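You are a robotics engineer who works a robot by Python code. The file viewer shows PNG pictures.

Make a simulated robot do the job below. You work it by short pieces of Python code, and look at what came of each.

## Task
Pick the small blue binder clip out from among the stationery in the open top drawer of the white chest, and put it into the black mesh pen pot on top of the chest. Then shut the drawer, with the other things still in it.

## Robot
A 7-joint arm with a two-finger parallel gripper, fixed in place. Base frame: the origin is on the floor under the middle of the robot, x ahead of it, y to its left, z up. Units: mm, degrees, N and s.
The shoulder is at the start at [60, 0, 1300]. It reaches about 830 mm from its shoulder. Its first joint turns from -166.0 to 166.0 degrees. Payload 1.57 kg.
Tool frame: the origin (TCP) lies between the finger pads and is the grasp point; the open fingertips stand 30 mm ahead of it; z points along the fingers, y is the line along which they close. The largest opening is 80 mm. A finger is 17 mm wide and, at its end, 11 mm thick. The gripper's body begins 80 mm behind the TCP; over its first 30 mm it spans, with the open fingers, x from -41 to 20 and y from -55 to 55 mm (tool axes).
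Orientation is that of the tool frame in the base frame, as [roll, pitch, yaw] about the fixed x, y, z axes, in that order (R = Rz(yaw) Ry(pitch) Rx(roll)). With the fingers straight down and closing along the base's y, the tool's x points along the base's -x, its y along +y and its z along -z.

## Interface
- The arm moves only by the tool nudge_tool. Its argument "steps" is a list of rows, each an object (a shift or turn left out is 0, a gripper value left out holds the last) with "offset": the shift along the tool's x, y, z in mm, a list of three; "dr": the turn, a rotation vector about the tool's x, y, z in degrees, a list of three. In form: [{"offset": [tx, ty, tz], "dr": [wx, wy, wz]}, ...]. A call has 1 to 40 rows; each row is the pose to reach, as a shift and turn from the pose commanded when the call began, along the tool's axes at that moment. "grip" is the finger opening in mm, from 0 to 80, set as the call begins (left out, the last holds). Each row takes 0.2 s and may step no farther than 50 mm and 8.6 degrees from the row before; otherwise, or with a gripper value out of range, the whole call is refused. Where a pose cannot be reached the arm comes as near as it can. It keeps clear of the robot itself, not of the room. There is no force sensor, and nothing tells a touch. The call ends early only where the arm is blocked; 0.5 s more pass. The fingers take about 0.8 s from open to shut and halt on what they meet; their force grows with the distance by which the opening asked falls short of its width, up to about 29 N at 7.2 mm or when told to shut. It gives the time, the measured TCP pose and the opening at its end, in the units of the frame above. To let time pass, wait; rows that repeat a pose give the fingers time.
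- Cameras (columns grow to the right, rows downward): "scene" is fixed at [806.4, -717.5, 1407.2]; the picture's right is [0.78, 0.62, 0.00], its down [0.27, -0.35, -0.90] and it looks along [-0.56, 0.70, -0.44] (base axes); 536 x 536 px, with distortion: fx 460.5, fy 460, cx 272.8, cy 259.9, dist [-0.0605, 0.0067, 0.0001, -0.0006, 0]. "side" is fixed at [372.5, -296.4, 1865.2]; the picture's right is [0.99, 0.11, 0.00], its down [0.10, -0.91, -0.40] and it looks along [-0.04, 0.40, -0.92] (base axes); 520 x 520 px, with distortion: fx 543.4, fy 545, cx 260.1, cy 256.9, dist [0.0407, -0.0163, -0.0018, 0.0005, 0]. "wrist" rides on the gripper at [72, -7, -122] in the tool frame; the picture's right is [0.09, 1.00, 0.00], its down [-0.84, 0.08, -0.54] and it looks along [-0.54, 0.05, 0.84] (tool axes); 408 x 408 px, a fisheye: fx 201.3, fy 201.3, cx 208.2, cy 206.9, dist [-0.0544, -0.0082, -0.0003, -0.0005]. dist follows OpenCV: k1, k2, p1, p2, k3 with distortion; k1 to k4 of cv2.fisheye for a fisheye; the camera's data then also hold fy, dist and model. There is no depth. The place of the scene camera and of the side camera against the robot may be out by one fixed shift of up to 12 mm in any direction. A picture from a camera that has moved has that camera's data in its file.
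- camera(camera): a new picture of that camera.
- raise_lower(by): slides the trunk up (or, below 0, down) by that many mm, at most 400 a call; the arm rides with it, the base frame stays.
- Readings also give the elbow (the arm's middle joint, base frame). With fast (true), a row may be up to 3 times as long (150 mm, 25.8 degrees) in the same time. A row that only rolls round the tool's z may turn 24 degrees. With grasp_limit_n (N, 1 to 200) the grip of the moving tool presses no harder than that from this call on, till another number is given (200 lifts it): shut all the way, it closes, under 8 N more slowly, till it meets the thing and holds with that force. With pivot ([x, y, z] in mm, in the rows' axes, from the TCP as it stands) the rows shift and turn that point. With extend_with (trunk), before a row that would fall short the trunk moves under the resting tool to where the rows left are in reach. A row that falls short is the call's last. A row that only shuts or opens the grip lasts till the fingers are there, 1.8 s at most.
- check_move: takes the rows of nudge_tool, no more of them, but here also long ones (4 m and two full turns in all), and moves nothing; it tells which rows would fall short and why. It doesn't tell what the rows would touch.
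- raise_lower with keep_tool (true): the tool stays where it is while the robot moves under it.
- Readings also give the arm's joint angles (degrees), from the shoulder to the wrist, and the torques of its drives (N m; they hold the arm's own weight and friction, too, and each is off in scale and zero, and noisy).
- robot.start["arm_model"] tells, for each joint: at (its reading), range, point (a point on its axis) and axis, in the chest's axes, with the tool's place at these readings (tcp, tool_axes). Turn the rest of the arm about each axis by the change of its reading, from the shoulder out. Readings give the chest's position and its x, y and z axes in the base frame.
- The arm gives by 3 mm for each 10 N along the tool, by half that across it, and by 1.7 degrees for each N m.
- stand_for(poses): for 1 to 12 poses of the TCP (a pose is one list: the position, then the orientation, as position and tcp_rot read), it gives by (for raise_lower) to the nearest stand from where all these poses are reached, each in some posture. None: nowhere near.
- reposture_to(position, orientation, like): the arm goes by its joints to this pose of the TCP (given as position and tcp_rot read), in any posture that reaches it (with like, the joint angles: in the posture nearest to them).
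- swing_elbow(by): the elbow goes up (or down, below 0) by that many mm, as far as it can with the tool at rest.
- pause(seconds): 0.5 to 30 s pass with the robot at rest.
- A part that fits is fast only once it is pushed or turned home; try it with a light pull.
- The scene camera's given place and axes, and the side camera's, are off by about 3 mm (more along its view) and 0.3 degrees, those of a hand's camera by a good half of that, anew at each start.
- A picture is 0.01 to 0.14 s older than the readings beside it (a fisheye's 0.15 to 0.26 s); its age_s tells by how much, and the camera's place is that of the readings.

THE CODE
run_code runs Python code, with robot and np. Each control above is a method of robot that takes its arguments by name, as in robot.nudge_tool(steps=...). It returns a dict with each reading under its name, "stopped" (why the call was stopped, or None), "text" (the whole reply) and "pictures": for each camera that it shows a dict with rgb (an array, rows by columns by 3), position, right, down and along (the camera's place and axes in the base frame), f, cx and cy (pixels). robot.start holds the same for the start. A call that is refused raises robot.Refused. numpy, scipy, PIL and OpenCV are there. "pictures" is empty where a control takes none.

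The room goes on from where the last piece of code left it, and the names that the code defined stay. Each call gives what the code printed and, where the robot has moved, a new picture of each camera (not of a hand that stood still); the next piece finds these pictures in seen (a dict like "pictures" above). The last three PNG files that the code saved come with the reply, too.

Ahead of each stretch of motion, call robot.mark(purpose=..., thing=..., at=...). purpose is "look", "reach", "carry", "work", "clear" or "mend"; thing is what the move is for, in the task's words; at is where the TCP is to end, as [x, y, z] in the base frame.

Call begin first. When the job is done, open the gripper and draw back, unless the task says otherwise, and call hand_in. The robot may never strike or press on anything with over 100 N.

Request:
begin()

```text
The code runs in /workdir/runs/start0.
clock: 0.0
position: [374.5, -323.3, 1220.2]
tcp_rot: [-180.0, -0.1, -180.0]
finger_gap: 79.9
joint angles: [86.9, 90.9, -64.8, 87.7, 89.9, -115.2, 1.1]
joint torques: [-0.01, 17.48, 5.12, 0.75, -0.2, 0.12, -0.21]
elbow: [104.0, -297.5, 1318.2]
trunk travel left (down, up): [-675.0, 315.0]
chest position: [0.0, -0.0, 1300.5]
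chest axes: [[1.0, 0.0, 0.0], [0.0, 1.0, 0.0], [0.0, 0.0, 1.0]]
at 0 s; pictures: scene, wrist, side
```

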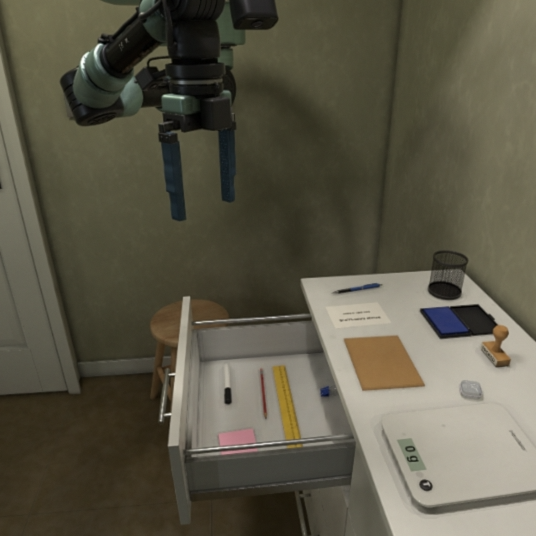

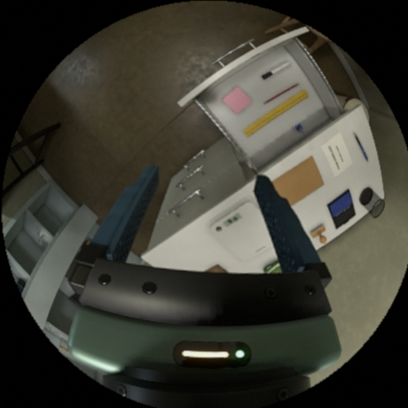

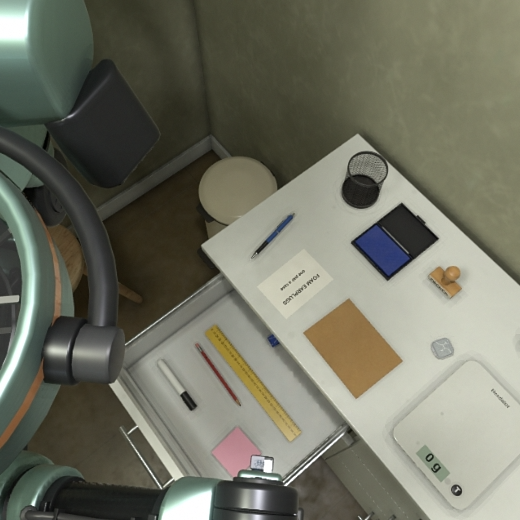

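```python
import cv2, json
from PIL import Image
S=robot.start
print(S.keys())
for k,v in S.items():
    if k!='pictures': print(k, v)
for k,p in S['pictures'].items():
    print(k,{a:b for a,b in p.items() if a!='rgb'})
def crop(p,x0,y0,x1,y1,s,name):
    im=p['rgb'][y0:y1,x0:x1]
    im=cv2.resize(np.ascontiguousarray(im),None,fx=s,fy=s,interpolation=cv2.INTER_CUBIC)
    Image.fromarray(im).save(name)
P0=S['pictures']
crop(P0['scene'],140,230,536,536,3,'a.png')
crop(P0['side'],90,110,520,520,2.6,'b.png')
crop(P0['wrist'],160,10,400,250,4.5,'c.png')
```

```text
dict_keys(['stopped', 'text', 'clock', 'position', 'tcp_rot', 'finger_gap', 'joint angles', 'joint torques', 'elbow', 'trunk travel left (down, up)', 'chest position', 'chest axes', 'pictures', 'arm_model'])
stopped None
text clock: 0.0
position: [374.5, -323.3, 1220.2]
tcp_rot: [-180.0, -0.1, -180.0]
finger_gap: 79.9
joint angles: [86.9, 90.9, -64.8, 87.7, 89.9, -115.2, 1.1]
joint torques: [-0.01, 17.48, 5.12, 0.75, -0.2, 0.12, -0.21]
elbow: [104.0, -297.5, 1318.2]
trunk travel left (down, up): [-675.0, 315.0]
chest position: [0.0, -0.0, 1300.5]
chest axes: [[1.0, 0.0, 0.0], [0.0, 1.0, 0.0], [0.0, 0.0, 1.0]]
clock 0.0
position [374.5, -323.3, 1220.2]
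tcp_rot [-180.0, -0.1, -180.0]
finger_gap 79.9
joint angles [86.9, 90.9, -64.8, 87.7, 89.9, -115.2, 1.1]
joint torques [-0.01, 17.48, 5.12, 0.75, -0.2, 0.12, -0.21]
elbow [104.0, -297.5, 1318.2]
trunk travel left (down, up) [-675.0, 315.0]
chest position [0.0, -0.0, 1300.5]
chest axes [[1.0, 0.0, 0.0], [0.0, 1.0, 0.0], [0.0, 0.0, 1.0]]
arm_model {'at': [86.85, 90.86, -64.85, 87.75, 89.89, -115.17, 1.06], 'range': [[-164.0, 164.0], [-66.0, 124.0], [-147.0, 147.0], [2.0, 147.0], [-164.0, 164.0], [-115.0, 115.0], [-172.0, 172.0]], 'point': [[60.0, 0.0, 90.0], [60.0, 0.0, 0.0], [64.9, -89.9, 1.4], [103.8, -297.8, 17.4], [191.2, -326.4, 58.1], [375.8, -323.0, 144.9], [375.8, -323.0, 74.9]], 'axis': [[0.0, 0.0, -1.0], [-0.9985, -0.0549, 0.0], [0.0549, -0.9984, 0.015], [-0.4251, -0.0097, 0.9051], [0.9049, 0.0167, 0.4252], [0.0185, -0.9998, 0.0], [0.0, 0.0, -1.0]], 'slides': [False, False, False, False, False, False, False], 'tcp': [375.8, -323.0, -80.1], 'tool_axes': [[-1.0, 0.0, 0.0], [0.0, 1.0, 0.0], [0.0, 0.0, -1.0]]}
scene {'position': array([ 806.4, -717.5, 1407.2]), 'right': array([0.7847, 0.6198, 0.    ]), 'down': array([ 0.2744, -0.3474, -0.8967]), 'along': array([-0.5558,  0.7037, -0.4427]), 'f': 460.5, 'cx': 272.8, 'cy': 259.9, 'fy': 460.0, 'dist': array([-0.0605,  0.0067,  0.0001, -0.0006,  0.    ]), 'model': 'radial', 'age_s': 0.076}
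wrist {'position': array([ 303.2, -329.2, 1342.2]), 'right': array([-9.220e-02,  9.957e-01,  7.000e-04]), 'down': array([0.8368, 0.0771, 0.5421]), 'along': array([ 0.5397,  0.0506, -0.8404]), 'f': 201.3, 'cx': 208.2, 'cy': 206.9, 'fy': 201.3, 'dist': array([-0.0544, -0.0082, -0.0003, -0.0005]), 'model': 'fisheye', 'age_s': 0.168}
side {'position': array([ 372.5, -296.4, 1865.2]), 'right': array([0.9945, 0.1051, 0.    ]), 'down': array([ 0.0964, -0.9119, -0.3988]), 'along': array([-0.0419,  0.3966, -0.917 ]), 'f': 543.4, 'cx': 260.1, 'cy': 256.9, 'fy': 545.0, 'dist': array([ 0.0407, -0.0163, -0.0018,  0.0005,  0.    ]), 'model': 'radial', 'age_s': 0.091}
at 0 s; pictures: a.png, b.png, c.png
```

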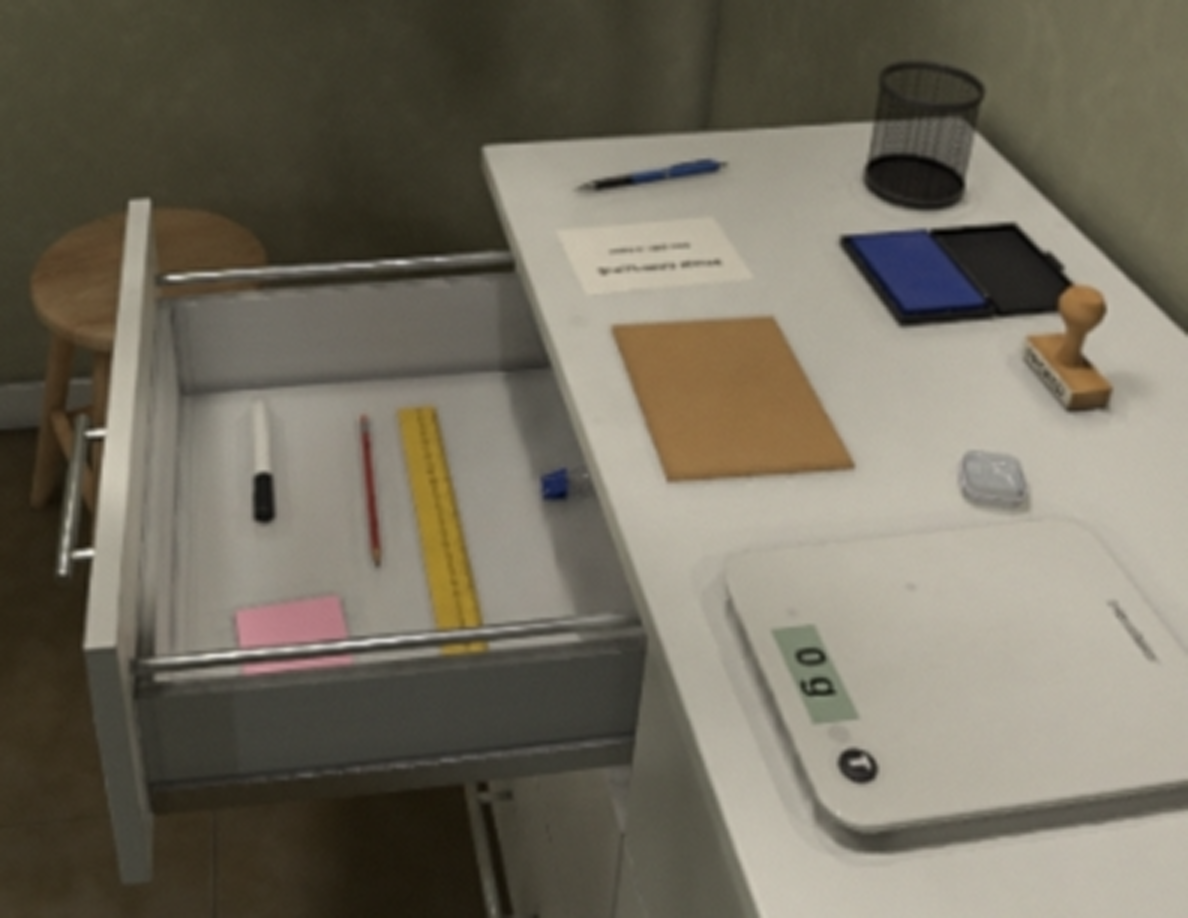

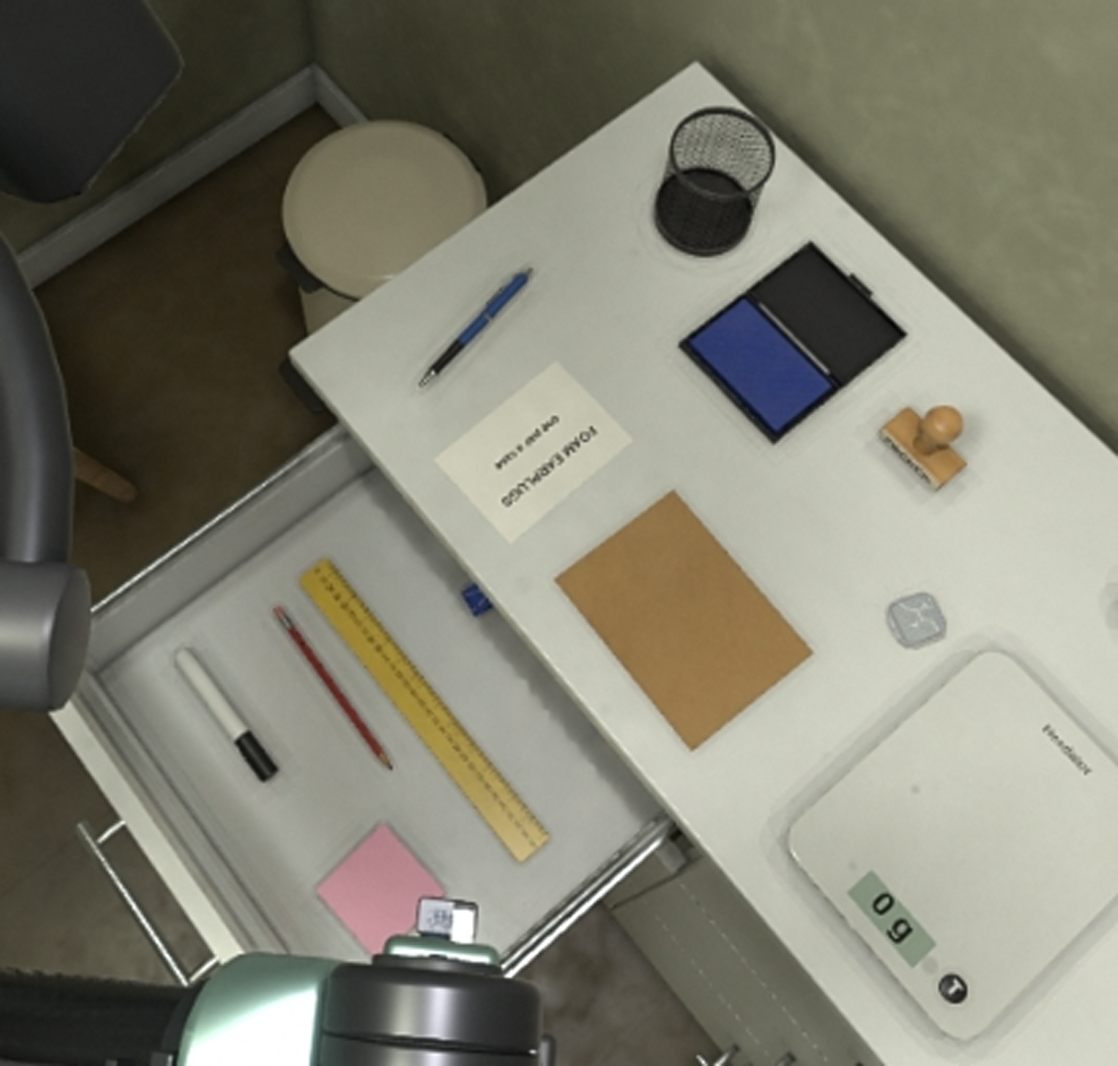

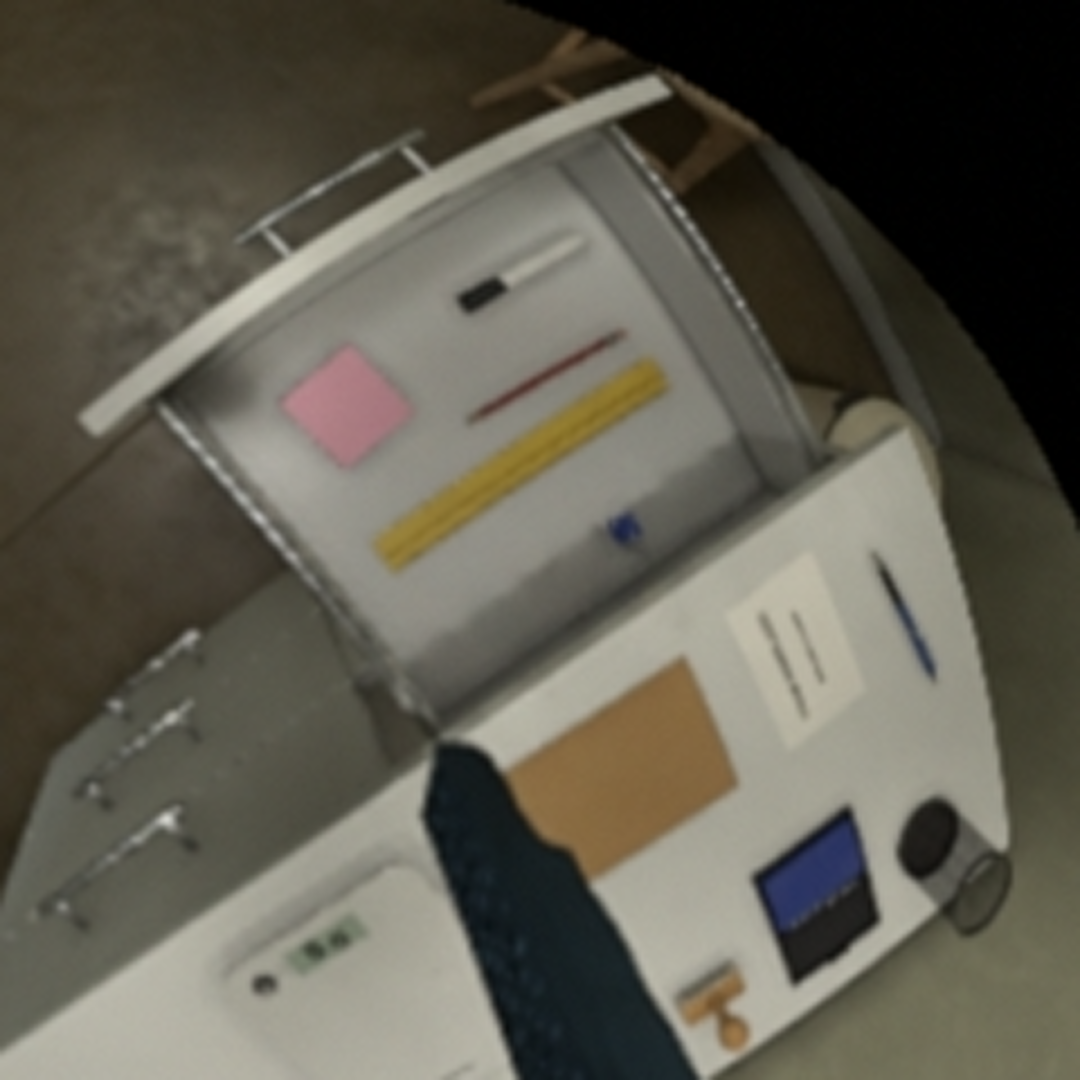

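```python
from scipy.spatial.transform import Rotation as Rot
from scipy.optimize import least_squares
np.set_printoptions(precision=1,suppress=True)
def Kof(p): return np.array([[p['f'],0,p['cx']],[0,p.get('fy',p['f']),p['cy']],[0,0,1.]])
def Rof(p):
    M=np.array([p['right'],p['down'],p['along']]).T
    u,s,vt=np.linalg.svd(M); return u@vt
def ray(p,uv):
    a=np.array(uv,float).reshape(1,1,2)
    if p['model']=='fisheye': n=cv2.fisheye.undistortPoints(a,Kof(p),np.array(p['dist'])).ravel()
    else: n=cv2.undistortPoints(a,Kof(p),np.array(p['dist'])).ravel()
    d=Rof(p)@np.array([n[0],n[1],1.]); return np.array(p['position'],float), d/np.linalg.norm(d)
def proj(p,X):
    X=np.atleast_2d(np.array(X,float)); c=(X-p['position'])@Rof(p)
    if p['model']=='fisheye':
        r=np.hypot(c[:,0],c[:,1]); th=np.arctan2(r,c[:,2]); k=p['dist']
        td=th*(1+k[0]*th**2+k[1]*th**4+k[2]*th**6+k[3]*th**8)
        return np.stack([p['cx']+p['f']*td*c[:,0]/r,p['cy']+p['fy']*td*c[:,1]/r],1)
    return cv2.projectPoints(c.reshape(-1,1,3),np.zeros(3),np.zeros(3),Kof(p),np.array(p['dist']))[0].reshape(-1,2)
def tri(obs):
    A=np.zeros((3,3));b=np.zeros(3);rs=[]
    for p,uv in obs:
        o,d=ray(p,uv);M=np.eye(3)-np.outer(d,d);A+=M;b+=M@o;rs.append((o,M))
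    X=np.linalg.solve(A,b); return X,np.array([np.linalg.norm(M@(X-o)) for o,M in rs])
def onz(p,uv,z):
    o,d=ray(p,uv); return o+d*(z-o[2])/d[2]
sc=lambda u,v:(P0['scene'],(140+(u+.5)/3-.5,230+(v+.5)/3-.5))
sd=lambda u,v:(P0['side'],(90+(u+.5)/2.6-.5,110+(v+.5)/2.6-.5))
wr=lambda u,v:(P0['wrist'],(160+(u+.5)/4.5-.5,10+(v+.5)/4.5-.5))
pts={
'top FL':[sc(483,147),sd(290,353),wr(908,428)],
'env a':[sc(612,325),sd(555,579),wr(686,656)],
'env b':[sc(774,317),sd(675,490),wr(738,783)],
'env c':[sc(854,466),sd(813,653)],
'env d':[sc(668,479),sd(693,750)],
'card a':[sc(556,229),sd(435,460),wr(810,552)],
'card b':[sc(713,217),sd(556,361),wr(864,692)],
'card c':[sc(752,279),sd(633,440),wr(793,750)],
'card d':[sc(590,294),sd(511,543),wr(724,611)],
'clip':[sc(555,485),sd(476,600),wr(624,528)],
'ruler a':[sc(399,409),sd(299,578),wr(652,357)],
'ruler b':[sc(436,406),sd(327,558),wr(669,388)],
'pencil tip':[sc(378,568),sd(392,770),wr(468,422)],
'pencil end':[sc(364,415),sd(278,607),wr(625,333)],
'marker cap':[sc(264,518),sd(268,777),wr(462,303)],
'pink a':[sc(340,596),sd(384,822),wr(413,408)],
'pink b':[sc(236,610),sd(316,889),wr(350,343)],
'pot base':[sc(914,181),sd(704,212),wr(928,838)],
'pot top':[sc(931,85),sd(722,153),wr(978,893)],
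'handle far':[sc(81,418),sd(82,825),wr(423,135)],
'handle near':[sc(62,574),wr(238,240)],
'front far in':[sc(150,199),wr(671,92)],
'front far out':[sc(131,200),wr(657,74)],
'front near in':[sc(116,646),wr(98,437)],
'front near out':[sc(85,648),wr(78,414)],
'pen tip':[sc(577,190),sd(419,386),wr(873,550)],
}
for k,o in pts.items():
    print(k,*tri(o), '| 2 fixed', tri(o[:2])[0])
```

```text
top FL [199.  167.4 820. ] [3.4 1.4 4.4] | 2 fixed [199.4 168.3 822.6]
env a [427.2  -0.4 824.9] [4.6 2.3 6.2] | 2 fixed [427.4   2.2 827.1]
env b [514.   80.4 823. ] [5.3 2.5 7.4] | 2 fixed [514.4  82.4 826.9]
env c [620.7 -33.3 826.9] [1.8 1.8] | 2 fixed [620.7 -33.3 826.9]
env d [ 535.  -112.8  826.2] [1.5 1.5] | 2 fixed [ 535.  -112.8  826.2]
card a [327.3  85.1 824.4] [3.7 2.8 5.8] | 2 fixed [326.6  87.7 826.2]
card b [416.2 180.3 822.5] [4.2 3.6 6.7] | 2 fixed [415.  183.4 824.4]
card c [479.1 120.6 821.7] [3.2 1.  4.2] | 2 fixed [479.7 121.  824.7]
card d [391.6  26.  820.5] [6.5 1.9 7.7] | 2 fixed [392.7  28.2 824.5]
clip [370.4  31.2 622.9] [5.4 3.3 6.2] | 2 fixed [369.9  34.9 623. ]
ruler a [207.   35.5 616.1] [4.2 2.8 6.3] | 2 fixed [206.6  38.9 616.8]
ruler b [230.6  56.6 617.3] [5.3 3.2 7.1] | 2 fixed [230.2  60.4 618.2]
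pencil tip [ 311.  -123.   618.1] [4.4 1.9 5.3] | 2 fixed [ 311.3 -120.   618.1]
pencil end [193.2   4.6 622.3] [3.9 3.7 6.9] | 2 fixed [192.2   8.8 622.3]
marker cap [ 207.5 -140.2  620.6] [5.2 2.7 6. ] | 2 fixed [ 207.  -136.5  619.4]
pink a [ 309.3 -167.9  623.9] [6.1 2.9 8.3] | 2 fixed [ 310.1 -163.4  623.6]
pink b [ 261.3 -225.9  627.4] [4.6 3.  6.1] | 2 fixed [ 260.6 -221.9  625.2]
pot base [527.6 329.1 826.7] [5.  2.1 6.9] | 2 fixed [527.6 329.1 831.7]
pot top [527.5 328.4 915.4] [5.9 3.6 9. ] | 2 fixed [526.5 329.7 920.7]
handle far [  76.5 -201.4  694.3] [1.6 2.9 3.9] | 2 fixed [  74.4 -198.7  692.6]
handle near [ 197.3 -322.6  700.6] [3.9 3.9] | 2 fixed [ 197.3 -322.6  700.6]
front far in [  8.6 -56.6 803.2] [3.7 3.7] | 2 fixed [  8.6 -56.6 803.2]
front far out [ -4.7 -66.5 802. ] [3.8 3.8] | 2 fixed [ -4.7 -66.5 802. ]
front near in [ 346.8 -393.5  798.5] [3.5 3.5] | 2 fixed [ 346.8 -393.5  798.5]
front near out [ 333.3 -405.7  798. ] [4.6 4.6] | 2 fixed [ 333.3 -405.7  798. ]
pen tip [307.4 147.7 823.8] [4.1 1.9 5.1] | 2 fixed [307.5 149.1 826.5]
at 0 s; pictures: none, as the robot has not moved
```

```python
crop(P0['scene'],50,0,290,240,4.5,'a.png')
def zoom(p,c,r,s):
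    x0,y0=int(c[0])-r,int(c[1])-r
    return cv2.resize(np.ascontiguousarray(p['rgb'][y0:y0+2*r,x0:x0+2*r]),None,fx=s,fy=s,interpolation=cv2.INTER_CUBIC)
Image.fromarray(np.hstack([zoom(P0['scene'],(327,391),16,14),zoom(P0['side'],(273,340),16,14),zoom(P0['wrist'],(298,127),16,14)])).save('b.png')
crop(P0['side'],0,300,340,520,3.3,'c.png')
```

```text
at 0 s; pictures: a.png, b.png, c.png
```

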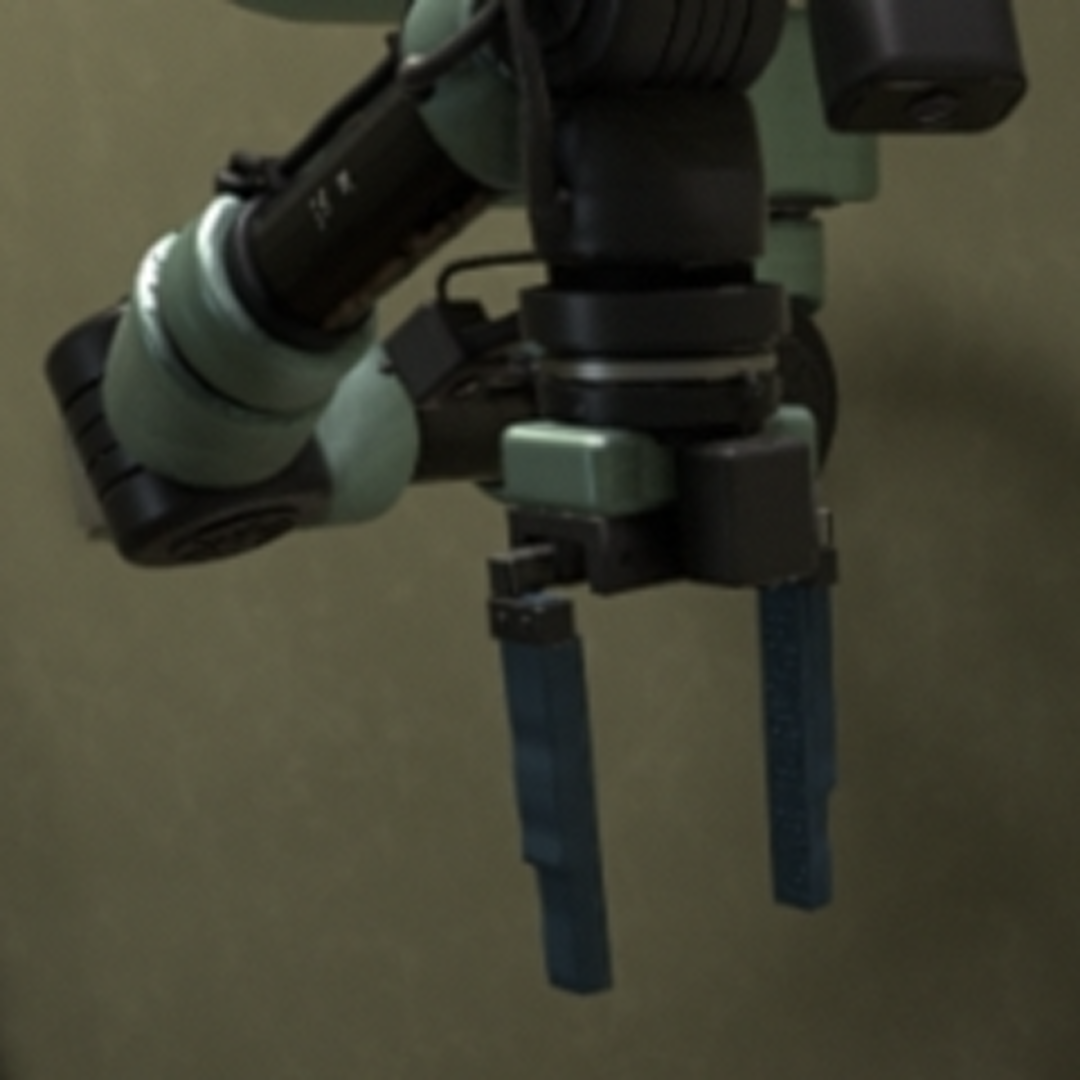

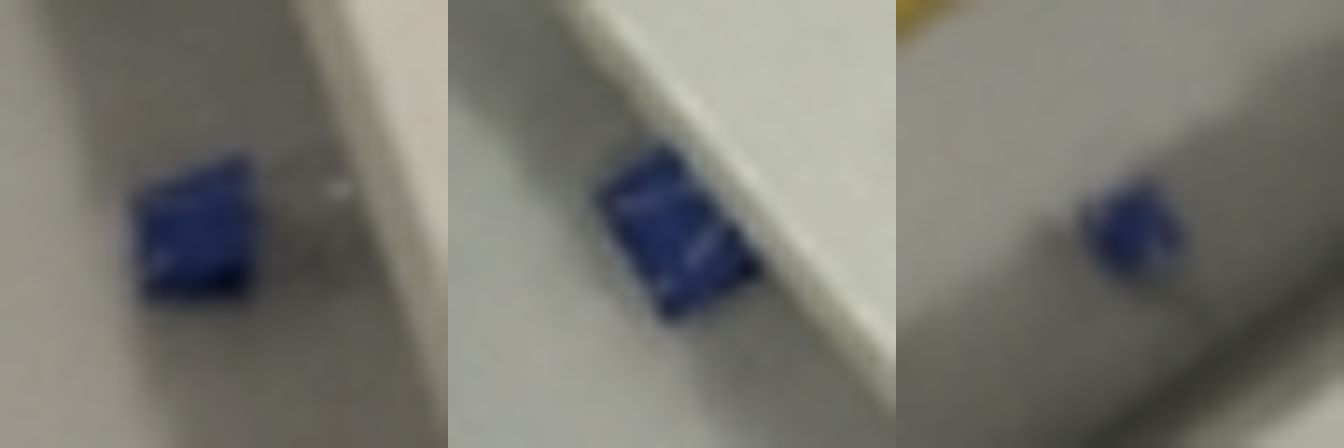

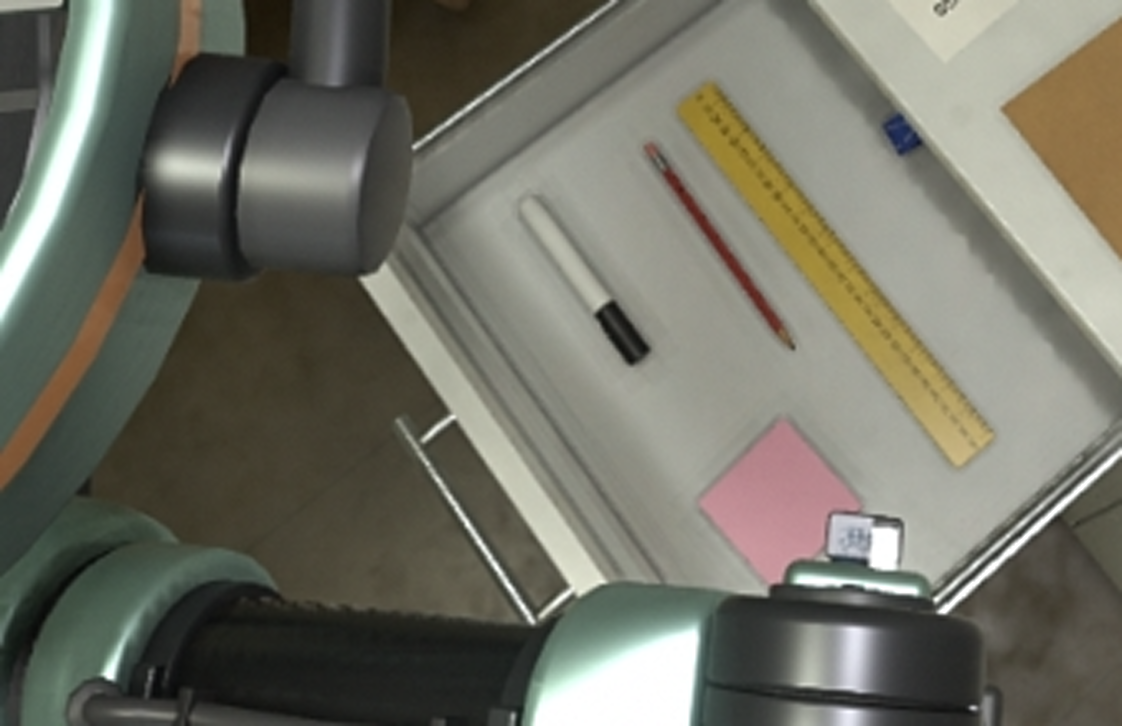

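```python
scA=lambda u,v:(P0['scene'],(50+(u+.5)/4.5-.5,0+(v+.5)/4.5-.5))
sdC=lambda u,v:(P0['side'],(0+(u+.5)/3.3-.5,300+(v+.5)/3.3-.5))
print(proj(P0['scene'],[[374.5,-368.8,1190.2],[374.5,-277.8,1190.2]]), scA(580,986)[1], scA(802,903)[1])
pts['ruler c']=[sdC(996,438),wr(396,573)]
pts['ruler d']=[sdC(958,468),wr(373,543)]
pts['post far']=[sdC(424,441),wr(406,147),sc(84,435)]
pts['post near']=[sdC(537,617),wr(265,229),sc(70,555)]
pts['pad a']=[sc(839,236),sd(678,344),wr(850,806)]
pts['pad b']=[sc(900,323),sd(774,443),wr(752,876)]
pts['pad c']=[sc(1016,224),sd(810,241),wr(880,920)]
def mod(p,dx,dr):
    q=dict(p);R=Rot.from_rotvec(np.radians(dr)).as_matrix()@Rof(p)
    q['position']=np.array(p['position'])+dx;q['right'],q['down'],q['along']=R.T;return q
names=list(pts)
def cname(p): return [k for k in P0 if P0[k] is p][0]
def cams(x):
    return {'scene':mod(P0['scene'],x[0:3]+x[3:6],x[6:9]),'side':mod(P0['side'],x[0:3]+x[9:12],x[12:15]),'wrist':mod(P0['wrist'],x[15:18],x[18:21])}
sig=np.array([6]*3+[2.5]*3+[.25]*3+[2.5]*3+[.25]*3+[1.5]*3+[.25]*3)
def res(x):
    C=cams(x);r=list(x[:21]/sig)
    for i,n in enumerate(names):
        for p,uv in pts[n]: r+=list((proj(C[cname(p)],x[21+3*i:24+3*i])[0]-uv)/0.5)
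    r+=list((proj(C['scene'],[374.5,-368.8,1190.2])[0]-scA(580,986)[1])/1.)
    r+=list((proj(C['scene'],[374.5,-277.8,1190.2])[0]-scA(802,903)[1])/1.)
    return np.array(r)
x0=np.concatenate([np.zeros(21)]+[tri(pts[n])[0] for n in names])
sol=least_squares(res,x0,loss='soft_l1');x=sol.x;C0=cams(x)
np.set_printoptions(precision=2,suppress=True)
print(x[:21].reshape(-1,3),np.sqrt(np.mean(sol.fun**2)))
W={n:x[21+3*i:24+3*i] for i,n in enumerate(names)}
d=W['front near in']-W['front far in'];print('front dir',np.degrees(np.arctan2(d[1],d[0])))
zt=np.mean([W[k][2] for k in ['env a','env b','env c','env d','card a','card b','card c','card d']]);print('ztop',zt)
e1=onz(C0['side'],sd(290,353)[1],zt-1);e2=onz(C0['side'],sd(886,1063)[1],zt-1);d=e2-e1;print(e1,e2,np.degrees(np.arctan2(d[1],d[0])))
e3=onz(C0['side'],sd(696,62)[1],zt-1);d=e3-e1;print(e3,np.degrees(np.arctan2(d[1],d[0])),np.linalg.norm(d))
ang=np.radians(-45);U=np.array([np.cos(ang),np.sin(ang),0]);V=np.array([-np.sin(ang),np.cos(ang),0]);Z=np.array([0,0,1.]);B=np.array([U,V,Z])
for n in names: print(n,W[n],B@W[n])
```

```text
[[175.8 224.4]
 [225.5 205.3]] (178.5, 218.72222222222223) (227.83333333333334, 200.27777777777777)
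[[ 0.72 -4.85 -5.46]
 [-0.08 -1.05 -0.5 ]
 [-0.12  0.16 -0.07]
 [ 0.21  0.31 -0.21]
 [-0.   -0.08  0.06]
 [ 0.29  0.4  -0.15]
 [ 0.12 -0.15  0.12]] 0.4826603848356983
front dir -44.85218940773198
ztop 819.0854092607157
[200.67 162.21 818.09] [ 669.   -305.12  818.09] -44.938940036842055
[517.18 480.9  818.09] 45.19671238328625 449.1506121492102
top FL [200.52 162.81 817.16] [ 26.66 256.91 817.16]
env a [428.23  -2.92 820.57] [304.87 300.74 820.57]
env b [515.12  77.82 819.33] [309.22 419.28 819.33]
env c [621.72 -38.15 819.56] [466.6  412.64 819.56]
env d [ 535.91 -118.08  819.64] [462.44 295.46 819.64]
card a [327.83  82.25 820.39] [173.65 289.97 820.39]
card b [416.23 178.11 818.02] [168.38 420.26 818.02]
card c [480.52 116.6  817.74] [257.33 422.23 817.74]
card d [392.83  22.72 817.44] [261.71 293.84 817.44]
clip [371.2   28.82 617.65] [242.1  282.86 617.65]
ruler a [207.81  32.77 611.62] [123.77 170.11 611.62]
ruler b [231.27  54.05 612.78] [125.31 201.75 612.78]
pencil tip [ 312.2  -125.84  612.76] [309.74 131.78 612.76]
pencil end [193.7    2.35 617.42] [135.31 138.63 617.42]
marker cap [ 208.23 -142.93  615.08] [248.31  46.18 615.08]
pink a [ 310.95 -169.81  618.5 ] [339.95  99.8  618.5 ]
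pink b [ 262.01 -228.28  621.01] [346.69  23.85 621.01]
pot base [528.36 325.64 823.48] [143.35 603.87 823.48]
pot top [527.54 325.97 912.62] [142.53 603.53 912.62]
handle far [  76.84 -204.27  688.64] [198.77 -90.11 688.64]
handle near [ 195.35 -324.    691.05] [367.23 -90.97 691.05]
front far in [  2.04 -53.02 791.85] [ 38.93 -36.05 791.85]
front far out [-11.37 -63.1  790.63] [ 36.58 -52.66 790.63]
front near in [ 346.77 -395.98  790.66] [525.2  -34.79 790.66]
front near out [ 333.61 -407.84  790.17] [524.28 -52.49 790.17]
pen tip [308.39 143.88 820.53] [116.32 319.8  820.53]
ruler c [ 451.23 -168.29  621.13] [438.07 200.07 621.13]
ruler d [ 428.23 -189.54  618.19] [436.83 168.78 618.19]
post far [  92.64 -214.92  686.81] [217.48 -86.47 686.81]
post near [ 181.44 -306.13  686.11] [344.76 -88.17 686.11]
pad a [512.35 200.27 825.51] [220.67 503.89 825.51]
pad b [590.61 124.75 820.43] [329.41 505.83 820.43]
pad c [617.58 307.36 823.46] [219.35 654.03 823.46]
at 0 s; pictures: none, as the robot has not moved
```

```python
zs=lambda u,v:(257+(u-448+.5)/14-.5,324+(v+.5)/14-.5)
a=B@onz(C0['side'],zs(592,197),614);b=B@onz(C0['side'],zs(672,325),614);c=B@onz(C0['side'],zs(668,143),622);d=B@onz(C0['side'],zs(765,268),622)
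print(a,b,c,d,np.linalg.norm(b-a),np.degrees(np.arctan2((b-a)[1],(b-a)[0])),np.degrees(np.arctan2((c-a)[1],(c-a)[0]))-90,np.degrees(np.arctan2((d-b)[1],(d-b)[0]))-90)
def base(uvz): return B.T@np.array(uvz,float)
def toolR(tilt,yaw=0):
    # yaw: turn about z of the heading from +V ; tilt: fingers lean toward the heading
    h=Rot.from_euler('z',yaw,degrees=True).apply(V);t=np.radians(tilt)
    z=np.sin(t)*h-np.cos(t)*Z; x=-(np.cos(t)*h+np.sin(t)*Z)
    return np.array([x,np.cross(z,x),z]).T
def rpy(R): return Rot.from_matrix(R).as_euler('xyz',degrees=True)
def Rrpy(a): return Rot.from_euler('xyz',a,degrees=True).as_matrix()
def pose6(p,R): return [float(v) for v in list(p)+list(rpy(R))]
Rg=toolR(33,-10);pg=base([242,286,617])-30*Rg[:,2]
tests={'grasp':[pose6(pg,Rg)],'pot':[pose6(base([143,600,985]),toolR(0,0)),pose6(base([143,600,875]),toolR(0,0))],
'push':[pose6(base([283,-100,790]),toolR(45,0)),pose6(base([283,220,790]),toolR(45,0))]}
for k,v in tests.items(): print(k,robot.stand_for(poses=v)['text'])
print(robot.stand_for(poses=sum(tests.values(),[]))['text'])
# radius of pot
for uv in [(669,153),(775,153),(722,108),(722,198)]: print(B@onz(C0['side'],sd(*uv)[1],913))
for uv in [(655,212),(753,212),(704,255)]: print(B@onz(C0['side'],sd(*uv)[1],820))
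```

```text
[226.8  275.57 614.  ] [252.01 272.19 614.  ] [229.24 289.83 622.  ] [255.74 288.88 622.  ] 25.440869596123413 -7.636968815219552 -9.698834653891225 -12.580358553898307
grasp by: -100.0
pot by: None
push by: -100.0
by: None
[116.36 571.45 913.  ]
[168.53 635.69 913.  ]
[112.01 632.23 913.  ]
[172.06 575.76 913.  ]
[116.5 574.1 820. ]
[168.47 638.21 820.  ]
[172.58 578.13 820.  ]
at 0 s; pictures: scene, wrist, side
```

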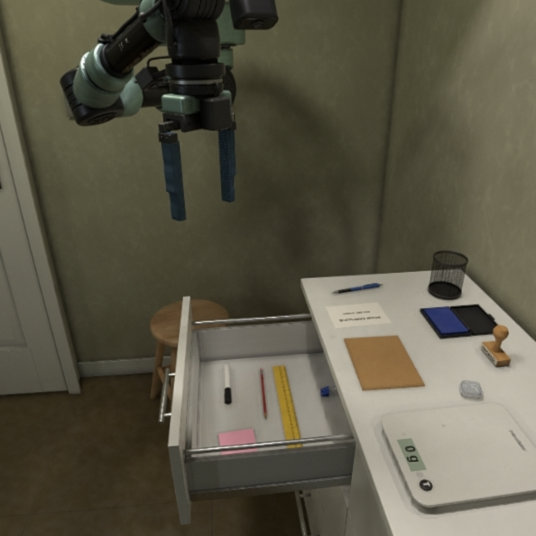

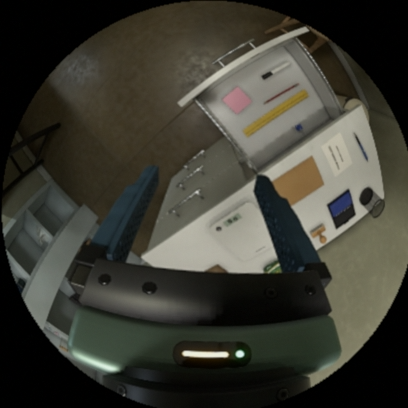

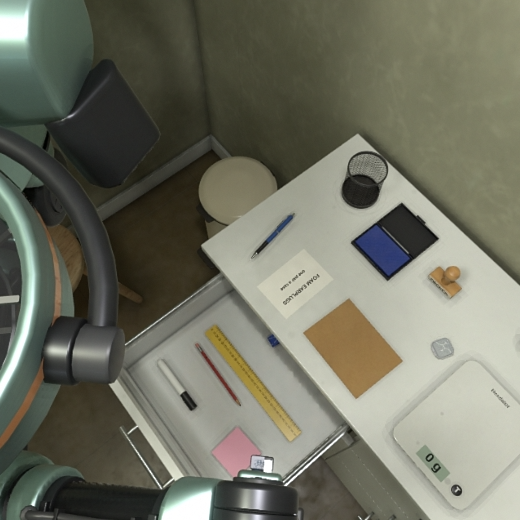

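```python
for t in [0,4,8,12,16,20,30]:
    R=toolR(t,-10);out=[]
    for ztip in [960,900,850]:
        tip=base([143,603,890])+R[:,2]*(890-ztip)/np.cos(np.radians(t))
        out.append(robot.stand_for(poses=[pose6(tip-30*R[:,2],R)])['text'])
    print(t,out)
AM=S['arm_model'];q0=np.array(AM['at']);rng=np.array(AM['range'])
def fk(q,h):
    T=np.eye(4);pp=[]
    for i in range(7):
        a=np.array(AM['axis'][i]);a=a/np.linalg.norm(a);p=np.array(AM['point'][i])
        pp.append(T[:3,:3]@p+T[:3,3]+[0,0,h])
        R=Rot.from_rotvec(a*np.radians(q[i]-q0[i])).as_matrix();M=np.eye(4);M[:3,:3]=R;M[:3,3]=p-R@p;T=T@M
    return T[:3,:3]@np.array(AM['tcp'])+T[:3,3]+[0,0,h],T[:3,:3]@np.array(AM['tool_axes']).T,np.array(pp)
def ik(p,R,h,qi):
    def f(q):
        a,b,_=fk(q,h);return np.concatenate([a-p,np.degrees(Rot.from_matrix(b@R.T).as_rotvec())*4,(q-qi)*0.02])
    s=least_squares(f,np.clip(qi,rng[:,0]+.1,rng[:,1]-.1),bounds=(rng[:,0],rng[:,1]));return s.x,np.linalg.norm(s.fun[:6])
for h in [1300,1200,1150,1100]:
    q,e=ik(pg,Rg,h,q0);print(h,'grasp',q,e,B@fk(q,h)[2][3])
    for t in [0,10]:
        R=toolR(t,-10);q2,e=ik(base([143,600,900]),R,h,q);print('   pot',t,q2,e,B@fk(q2,h)[2][3])
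```

```text
0 ['by: -100.0', 'by: -100.0', 'by: -200.0']
4 ['by: -100.0', 'by: -100.0', 'by: -200.0']
8 ['by: -100.0', 'by: -100.0', 'by: -200.0']
12 ['by: -100.0', 'by: -100.0', 'by: -200.0']
16 ['by: -100.0', 'by: -100.0', 'by: -200.0']
20 ['by: 0.0', 'by: -100.0', 'by: -200.0']
30 ['by: 0.0', 'by: 0.0', 'by: -100.0']
1300 grasp [ 100.74   31.44 -138.96   75.21   37.74  -20.98  -18.47] 0.029879371289478974 [ 135.94  -59.65 1032.16]
   pot 0 [-17.79  73.07 -93.34  32.47  83.46 -74.    16.67] 0.06098344394620734 [ 146.57  311.   1210.96]
   pot 10 [ 129.42  -46.32 -147.     56.61  -21.37  -87.46  -11.63] 0.021402104103491092 [  36.02  277.38 1111.16]
1200 grasp [ 106.5    42.72 -141.49  102.55   28.89  -36.03   -3.4 ] 0.029625113142701533 [ 147.74 -112.19  963.55]
   pot 0 [-10.19  81.67 -89.9   48.72  83.65 -84.59  24.2 ] 0.040538586697185915 [ 187.04  303.4  1156.59]
   pot 10 [ -0.77  80.3  -90.71  67.15  75.7  -77.28  34.15] 0.024706659419935915 [ 226.99  275.35 1149.1 ]
1150 grasp [ 106.72   47.35 -139.72  113.48   28.92  -42.84    0.81] 0.028749289908187647 [ 156.74 -128.87  929.79]
   pot 0 [ -9.15  86.16 -87.85  51.25  85.66 -89.27  25.35] 0.040167640029937904 [ 193.3   302.78 1131.07]
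   pot 10 [ -0.14  85.12 -88.36  69.17  79.18 -81.54  34.67] 0.025586775379544072 [ 231.91  275.65 1125.35]
1100 grasp [ 106.29   51.26 -136.43  123.18   30.6   -49.57    4.08] 0.027941262778108388 [ 166.5  -140.75  895.17]
   pot 0 [ -9.21  90.65 -85.53  51.26  87.7  -93.9   25.4 ] 0.04216536877597256 [ 193.39  303.35 1105.8 ]
   pot 10 [ -0.19  89.87 -85.69  69.3   82.7  -85.73  34.44] 0.02694510643487 [ 232.45  276.5  1101.6 ]
at 0 s; pictures: scene, wrist, side
```

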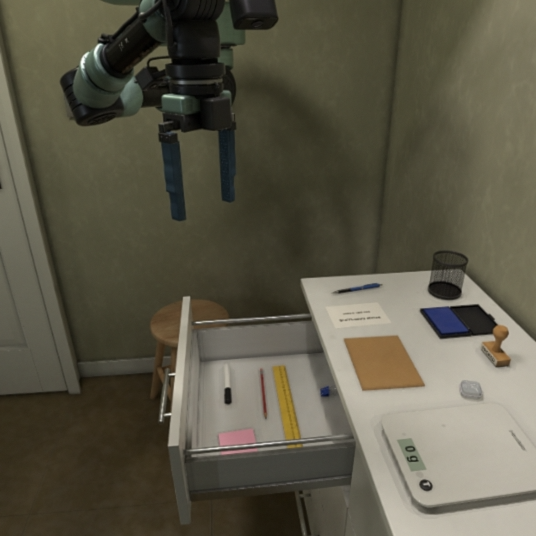

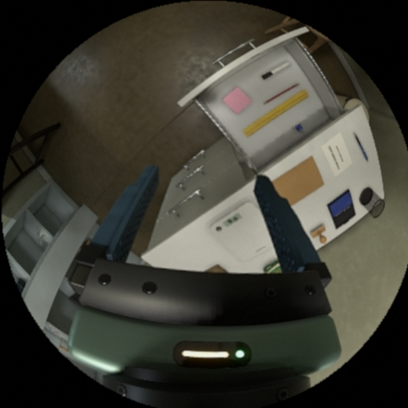

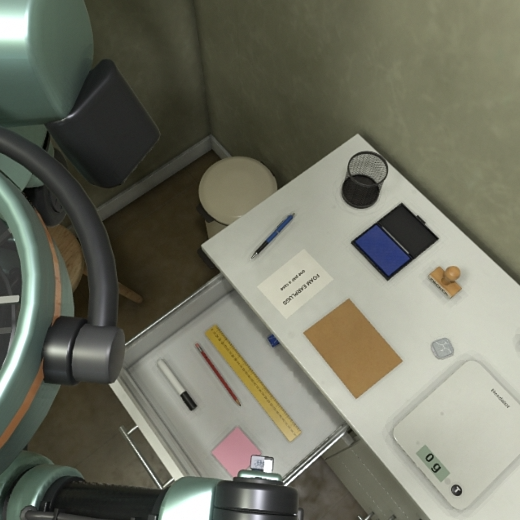

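```python
from scipy.interpolate import CubicSpline
from scipy.spatial.transform import RotationSpline, Slerp
st={'r':S}
def cur():
    r=st['r'];return np.array(r['position'],float),Rrpy(r['tcp_rot'])
def path(wps,vmax=38,wmax=6.5,ease=True,ramp=3):
    # smooth path from the present pose through waypoints [(p,R),...]
    p0,R0=cur();Ps=np.array([p0]+[w[0] for w in wps]);Rs=Rot.from_matrix([R0]+[w[1] for w in wps])
    seg=[max(np.linalg.norm(Ps[i+1]-Ps[i]),np.degrees((Rs[i+1]*Rs[i].inv()).magnitude())*vmax/wmax,1e-3) for i in range(len(wps))]
    s=np.concatenate([[0],np.cumsum(seg)])
    from scipy.interpolate import PchipInterpolator
    f=PchipInterpolator(s,Ps@B.T) ;g=PchipInterpolator(s,(Rs*Rs[0].inv()).as_rotvec())
    ss=np.linspace(0,s[-1],600);pp=f(ss)@B;rr=Rot.from_rotvec(g(ss))*Rs[0]
    dl=np.maximum(np.linalg.norm(np.diff(pp,axis=0),axis=1),np.degrees((rr[1:]*rr[:-1].inv()).magnitude())*vmax/wmax)
    L=np.concatenate([[0],np.cumsum(dl+1e-9)])
    for n in range(1,60):
        w=np.array([min(1,(i+1)/(ramp+1),(n-i)/(ramp+1)) for i in range(n)]) if ease else np.ones(n)
        if w.sum()*vmax>=L[-1]:break
    t=np.interp(np.cumsum(w)/w.sum()*L[-1],L,ss)
    return [(f(a)@B,(Rot.from_rotvec(g(a))*Rs[0]).as_matrix()) for a in t]
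def rows(ps):
    p0,R0=cur()
    return [{'offset':[float(v) for v in R0.T@(p-p0)],'dr':[float(v) for v in np.degrees(Rot.from_matrix(R0.T@R).as_rotvec())]} for p,R in ps]
def rep(r):
    st['r']=r;p,R=cur();print(r['text']);print('uvz',B@p,'tip',B@(p+30*R[:,2]),'z',B@R[:,2],'elbow',B@np.array(r['elbow']),'stopped',r['stopped'])
def go(ps,**k):
    r=robot.nudge_tool(steps=rows(ps),**k);rep(r);return r
Rg=toolR(33,-9);tipg=base([242,285,617]);pg=tipg-30*Rg[:,2]
ppre=pg-90*Rg[:,2]
robot.mark(purpose='reach',thing='small blue binder clip',at=[float(v) for v in pg])
rep(robot.raise_lower(by=-130))
ps=path([(base([270,125,890]),toolR(26,-14)),(ppre,Rg)])
for p,R in ps: print(B@p,B@R[:,2])
print(robot.check_move(steps=rows(ps+[(pg,Rg)]))['text'])
```

```text
clock: 2.2
position: [375.4, -322.7, 1090.2]
tcp_rot: [-180.0, -0.1, -180.0]
finger_gap: 79.9
joint angles: [86.8, 91.4, -64.9, 87.4, 90.4, -115.1, 1.0]
joint torques: [0.45, 16.82, 4.86, 0.97, -0.25, 0.2, -0.2]
elbow: [104.3, -297.7, 1187.3]
trunk travel left (down, up): [-545.0, 445.0]
chest position: [-0.1, 0.6, 1167.4]
chest axes: [[1.0, 0.0, 0.0001], [0.0, 1.0, -0.0001], [-0.0001, 0.0001, 1.0]]
uvz [ 493.63   37.26 1090.2 ] tip [ 493.59   37.23 1060.2 ] z [-0. -0. -1.] elbow [ 284.26 -136.75 1187.3 ] stopped None
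[ 485.37   38.59 1086.1 ] [ 0.01  0.01 -1.  ]
[ 469.03   41.47 1077.64] [ 0.02  0.04 -1.  ]
[ 444.96   46.3  1064.28] [ 0.04  0.08 -1.  ]
[ 413.85   53.74 1045.18] [ 0.07  0.14 -0.99]
[ 384.08   62.34 1024.5 ] [ 0.08  0.19 -0.98]
[ 355.95   72.12 1002.12] [ 0.1   0.24 -0.96]
[329.9   83.13 977.87] [ 0.1   0.3  -0.95]
[306.5   95.4  951.62] [ 0.11  0.34 -0.93]
[286.56 108.94 923.24] [ 0.11  0.39 -0.92]
[271.09 123.67 892.74] [ 0.11  0.42 -0.9 ]
[259.33 139.54 861.16] [ 0.1   0.45 -0.89]
[249.19 156.47 829.55] [ 0.1   0.48 -0.87]
[241.05 174.16 797.79] [ 0.1   0.5  -0.86]
[235.25 192.43 765.84] [ 0.09  0.52 -0.85]
[232.67 206.38 741.76] [ 0.09  0.53 -0.84]
[231.88 215.75 725.68] [ 0.09  0.54 -0.84]
[231.78 220.45 717.64] [ 0.09  0.54 -0.84]
would fall short: row 9, 10, 11 (row 9: joint 4 at its end (1 is at the shoulder); short by 8.0 mm and 1.0 degrees; another posture of the arm reaches the last pose; with extend_with the robot looks for a place from which the rows are in reach)
at 2 s; pictures: scene, wrist, side
```

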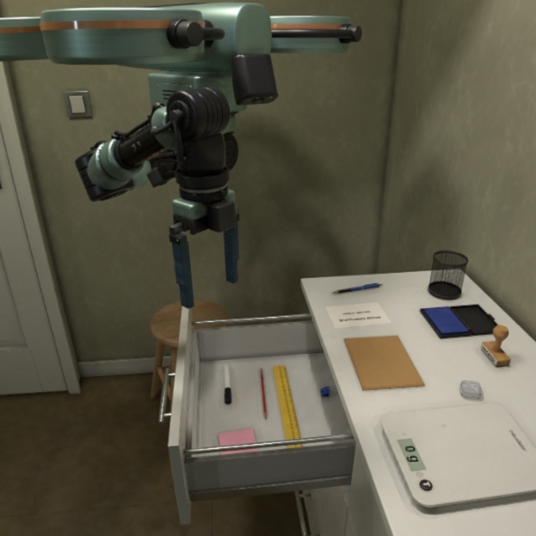

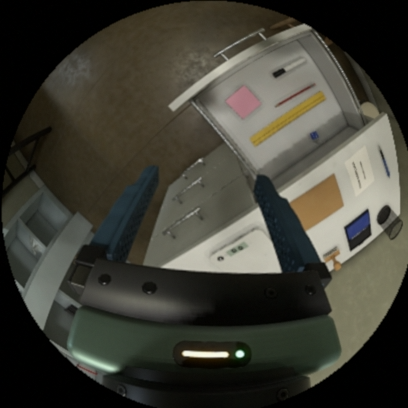

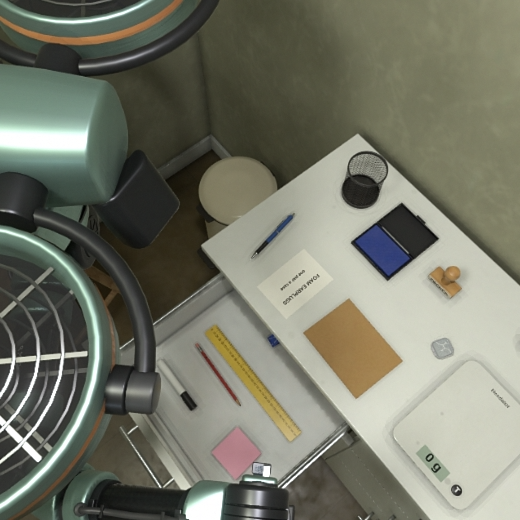

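```python
P1=dict(seen)
def sim(ps):
    q=np.array(st['r']['joint angles'],float);h=st['r']['chest position'][2]
    for p,R in ps:
        q,e=ik(p,R,h,q);_,_,pp=fk(q,h)
        print(np.round(B@p),'q',np.round(q),'e%.1f'%e,'elb',np.round(B@pp[3]),'wr',np.round(B@pp[5]),'cam',np.round(B@(p+R@[72,-7,-122])))
ps=path([(base([355,125,895]),toolR(22,-18)),(ppre,Rg)])
sim(ps+[(pg,Rg)])
print(robot.check_move(steps=rows(ps+[(pg,Rg)]))['text'])
```

```text
[ 489.   40. 1083.] q [  88.   90.  -65.   90.   90. -114.    1.] e0.0 elb [ 281. -142. 1181.] wr [ 487.   37. 1308.] cam [ 443.  -18. 1204.]
[ 478.   46. 1069.] q [  90.   87.  -65.   96.   90. -112.    1.] e0.0 elb [ 274. -151. 1166.] wr [ 472.   37. 1293.] cam [ 433.  -18. 1187.]
[ 463.   55. 1047.] q [  93.   83.  -66.  103.   89. -110.    0.] e0.0 elb [ 263. -162. 1143.] wr [ 451.   36. 1271.] cam [ 418.  -17. 1161.]
[ 442.   68. 1018.] q [  97.   78.  -67.  111.   87. -106.   -1.] e0.0 elb [ 247. -173. 1114.] wr [ 425.   35. 1240.] cam [ 400.  -14. 1126.]
[421.  81. 989.] q [ 101.   72.  -71.  118.   84. -102.   -3.] e0.0 elb [ 229. -180. 1085.] wr [ 400.   35. 1208.] cam [ 383.   -9. 1092.]
[401.  94. 960.] q [105.  67. -75. 124.  80. -99.  -6.] e0.0 elb [ 209. -184. 1057.] wr [ 377.   37. 1176.] cam [ 365.   -3. 1057.]
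[380. 108. 931.] q [109.  62. -81. 129.  76. -95.  -9.] e0.0 elb [ 187. -185. 1032.] wr [ 355.   39. 1144.] cam [ 349.    4. 1023.]
[360. 121. 902.] q [113.  58. -88. 132.  71. -91. -12.] e0.0 elb [ 165. -184. 1010.] wr [ 334.   43. 1112.] cam [331.  13. 990.]
[340. 136. 874.] q [118.  55. -97. 135.  66. -87. -14.] e0.0 elb [ 142. -182.  993.] wr [ 314.   49. 1080.] cam [314.  23. 957.]
[320. 150. 845.] q [ 123.   53. -106.  136.   60.  -82.  -17.] e0.0 elb [ 121. -181.  981.] wr [ 295.   56. 1048.] cam [297.  34. 924.]
[300. 165. 817.] q [ 127.   52. -115.  136.   55.  -76.  -19.] e0.0 elb [ 103. -180.  973.] wr [ 276.   63. 1016.] cam [280.  46. 891.]
[280. 181. 788.] q [ 129.   51. -124.  135.   50.  -70.  -20.] e0.0 elb [  90. -178.  967.] wr [257.  72. 984.] cam [263.  59. 859.]
[261. 196. 760.] q [ 131.   51. -132.  133.   45.  -64.  -21.] e0.0 elb [  81. -174.  961.] wr [239.  82. 953.] cam [246.  72. 827.]
[246. 208. 739.] q [ 132.   49. -138.  131.   41.  -60.  -21.] e0.0 elb [  75. -169.  955.] wr [226.  90. 929.] cam [232.  83. 804.]
[237. 216. 725.] q [ 132.   48. -141.  129.   39.  -57.  -21.] e0.0 elb [  72. -165.  951.] wr [217.  96. 914.] cam [223.  90. 788.]
[232. 220. 718.] q [ 132.   48. -143.  128.   38.  -56.  -21.] e0.0 elb [  70. -163.  948.] wr [213.  99. 906.] cam [219.  94. 781.]
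[239. 269. 642.] q [ 127.   35. -144.  110.   33.  -49.  -23.] e0.0 elb [  81. -108.  909.] wr [220. 148. 831.] cam [227. 142. 705.]
every row is in reach
at 2 s; pictures: scene, wrist, side
```

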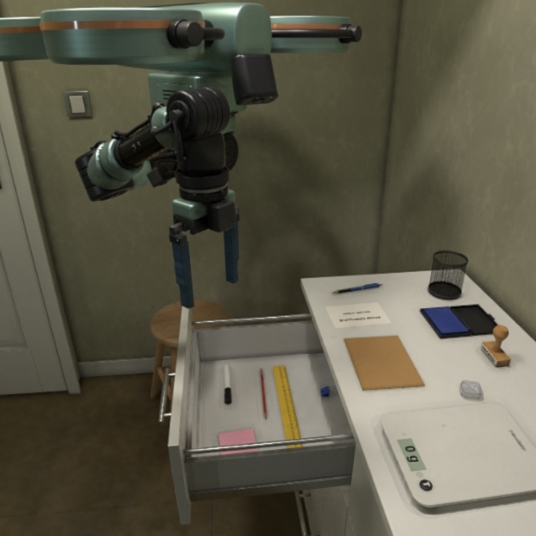

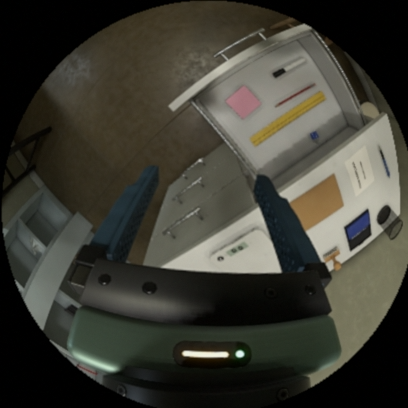

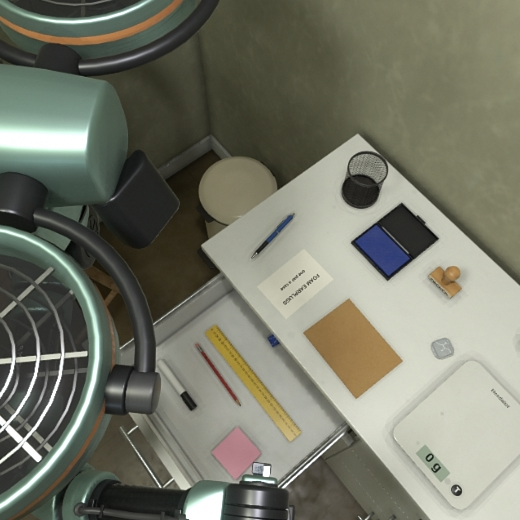

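```python
r=go(ps,grip=48)
```

```text
clock: 5.8
position: [319.9, -7.3, 717.4]
tcp_rot: [-179.9, 33.3, -143.8]
finger_gap: 48.1
joint angles: [125.5, 51.9, -141.6, 127.8, 37.2, -51.3, -14.3]
joint torques: [0.41, 6.18, 2.45, 7.19, -0.1, 0.53, -0.25]
elbow: [-54.1, -189.6, 965.8]
joints allow a turn about the tool's z of: [200.0, -220.0]
trunk travel left (down, up): [-545.0, 445.0]
chest position: [-0.7, -0.1, 1168.6]
chest axes: [[1.0, 0.0, 0.0001], [0.0, 1.0, -0.0001], [-0.0001, 0.0001, 1.0]]
uvz [231.37 221.04 717.4 ] tip [233.94 237.31 692.33] z [ 0.09  0.54 -0.84] elbow [  95.81 -172.32  965.8 ] stopped None
at 6 s; pictures: scene, wrist, side
```

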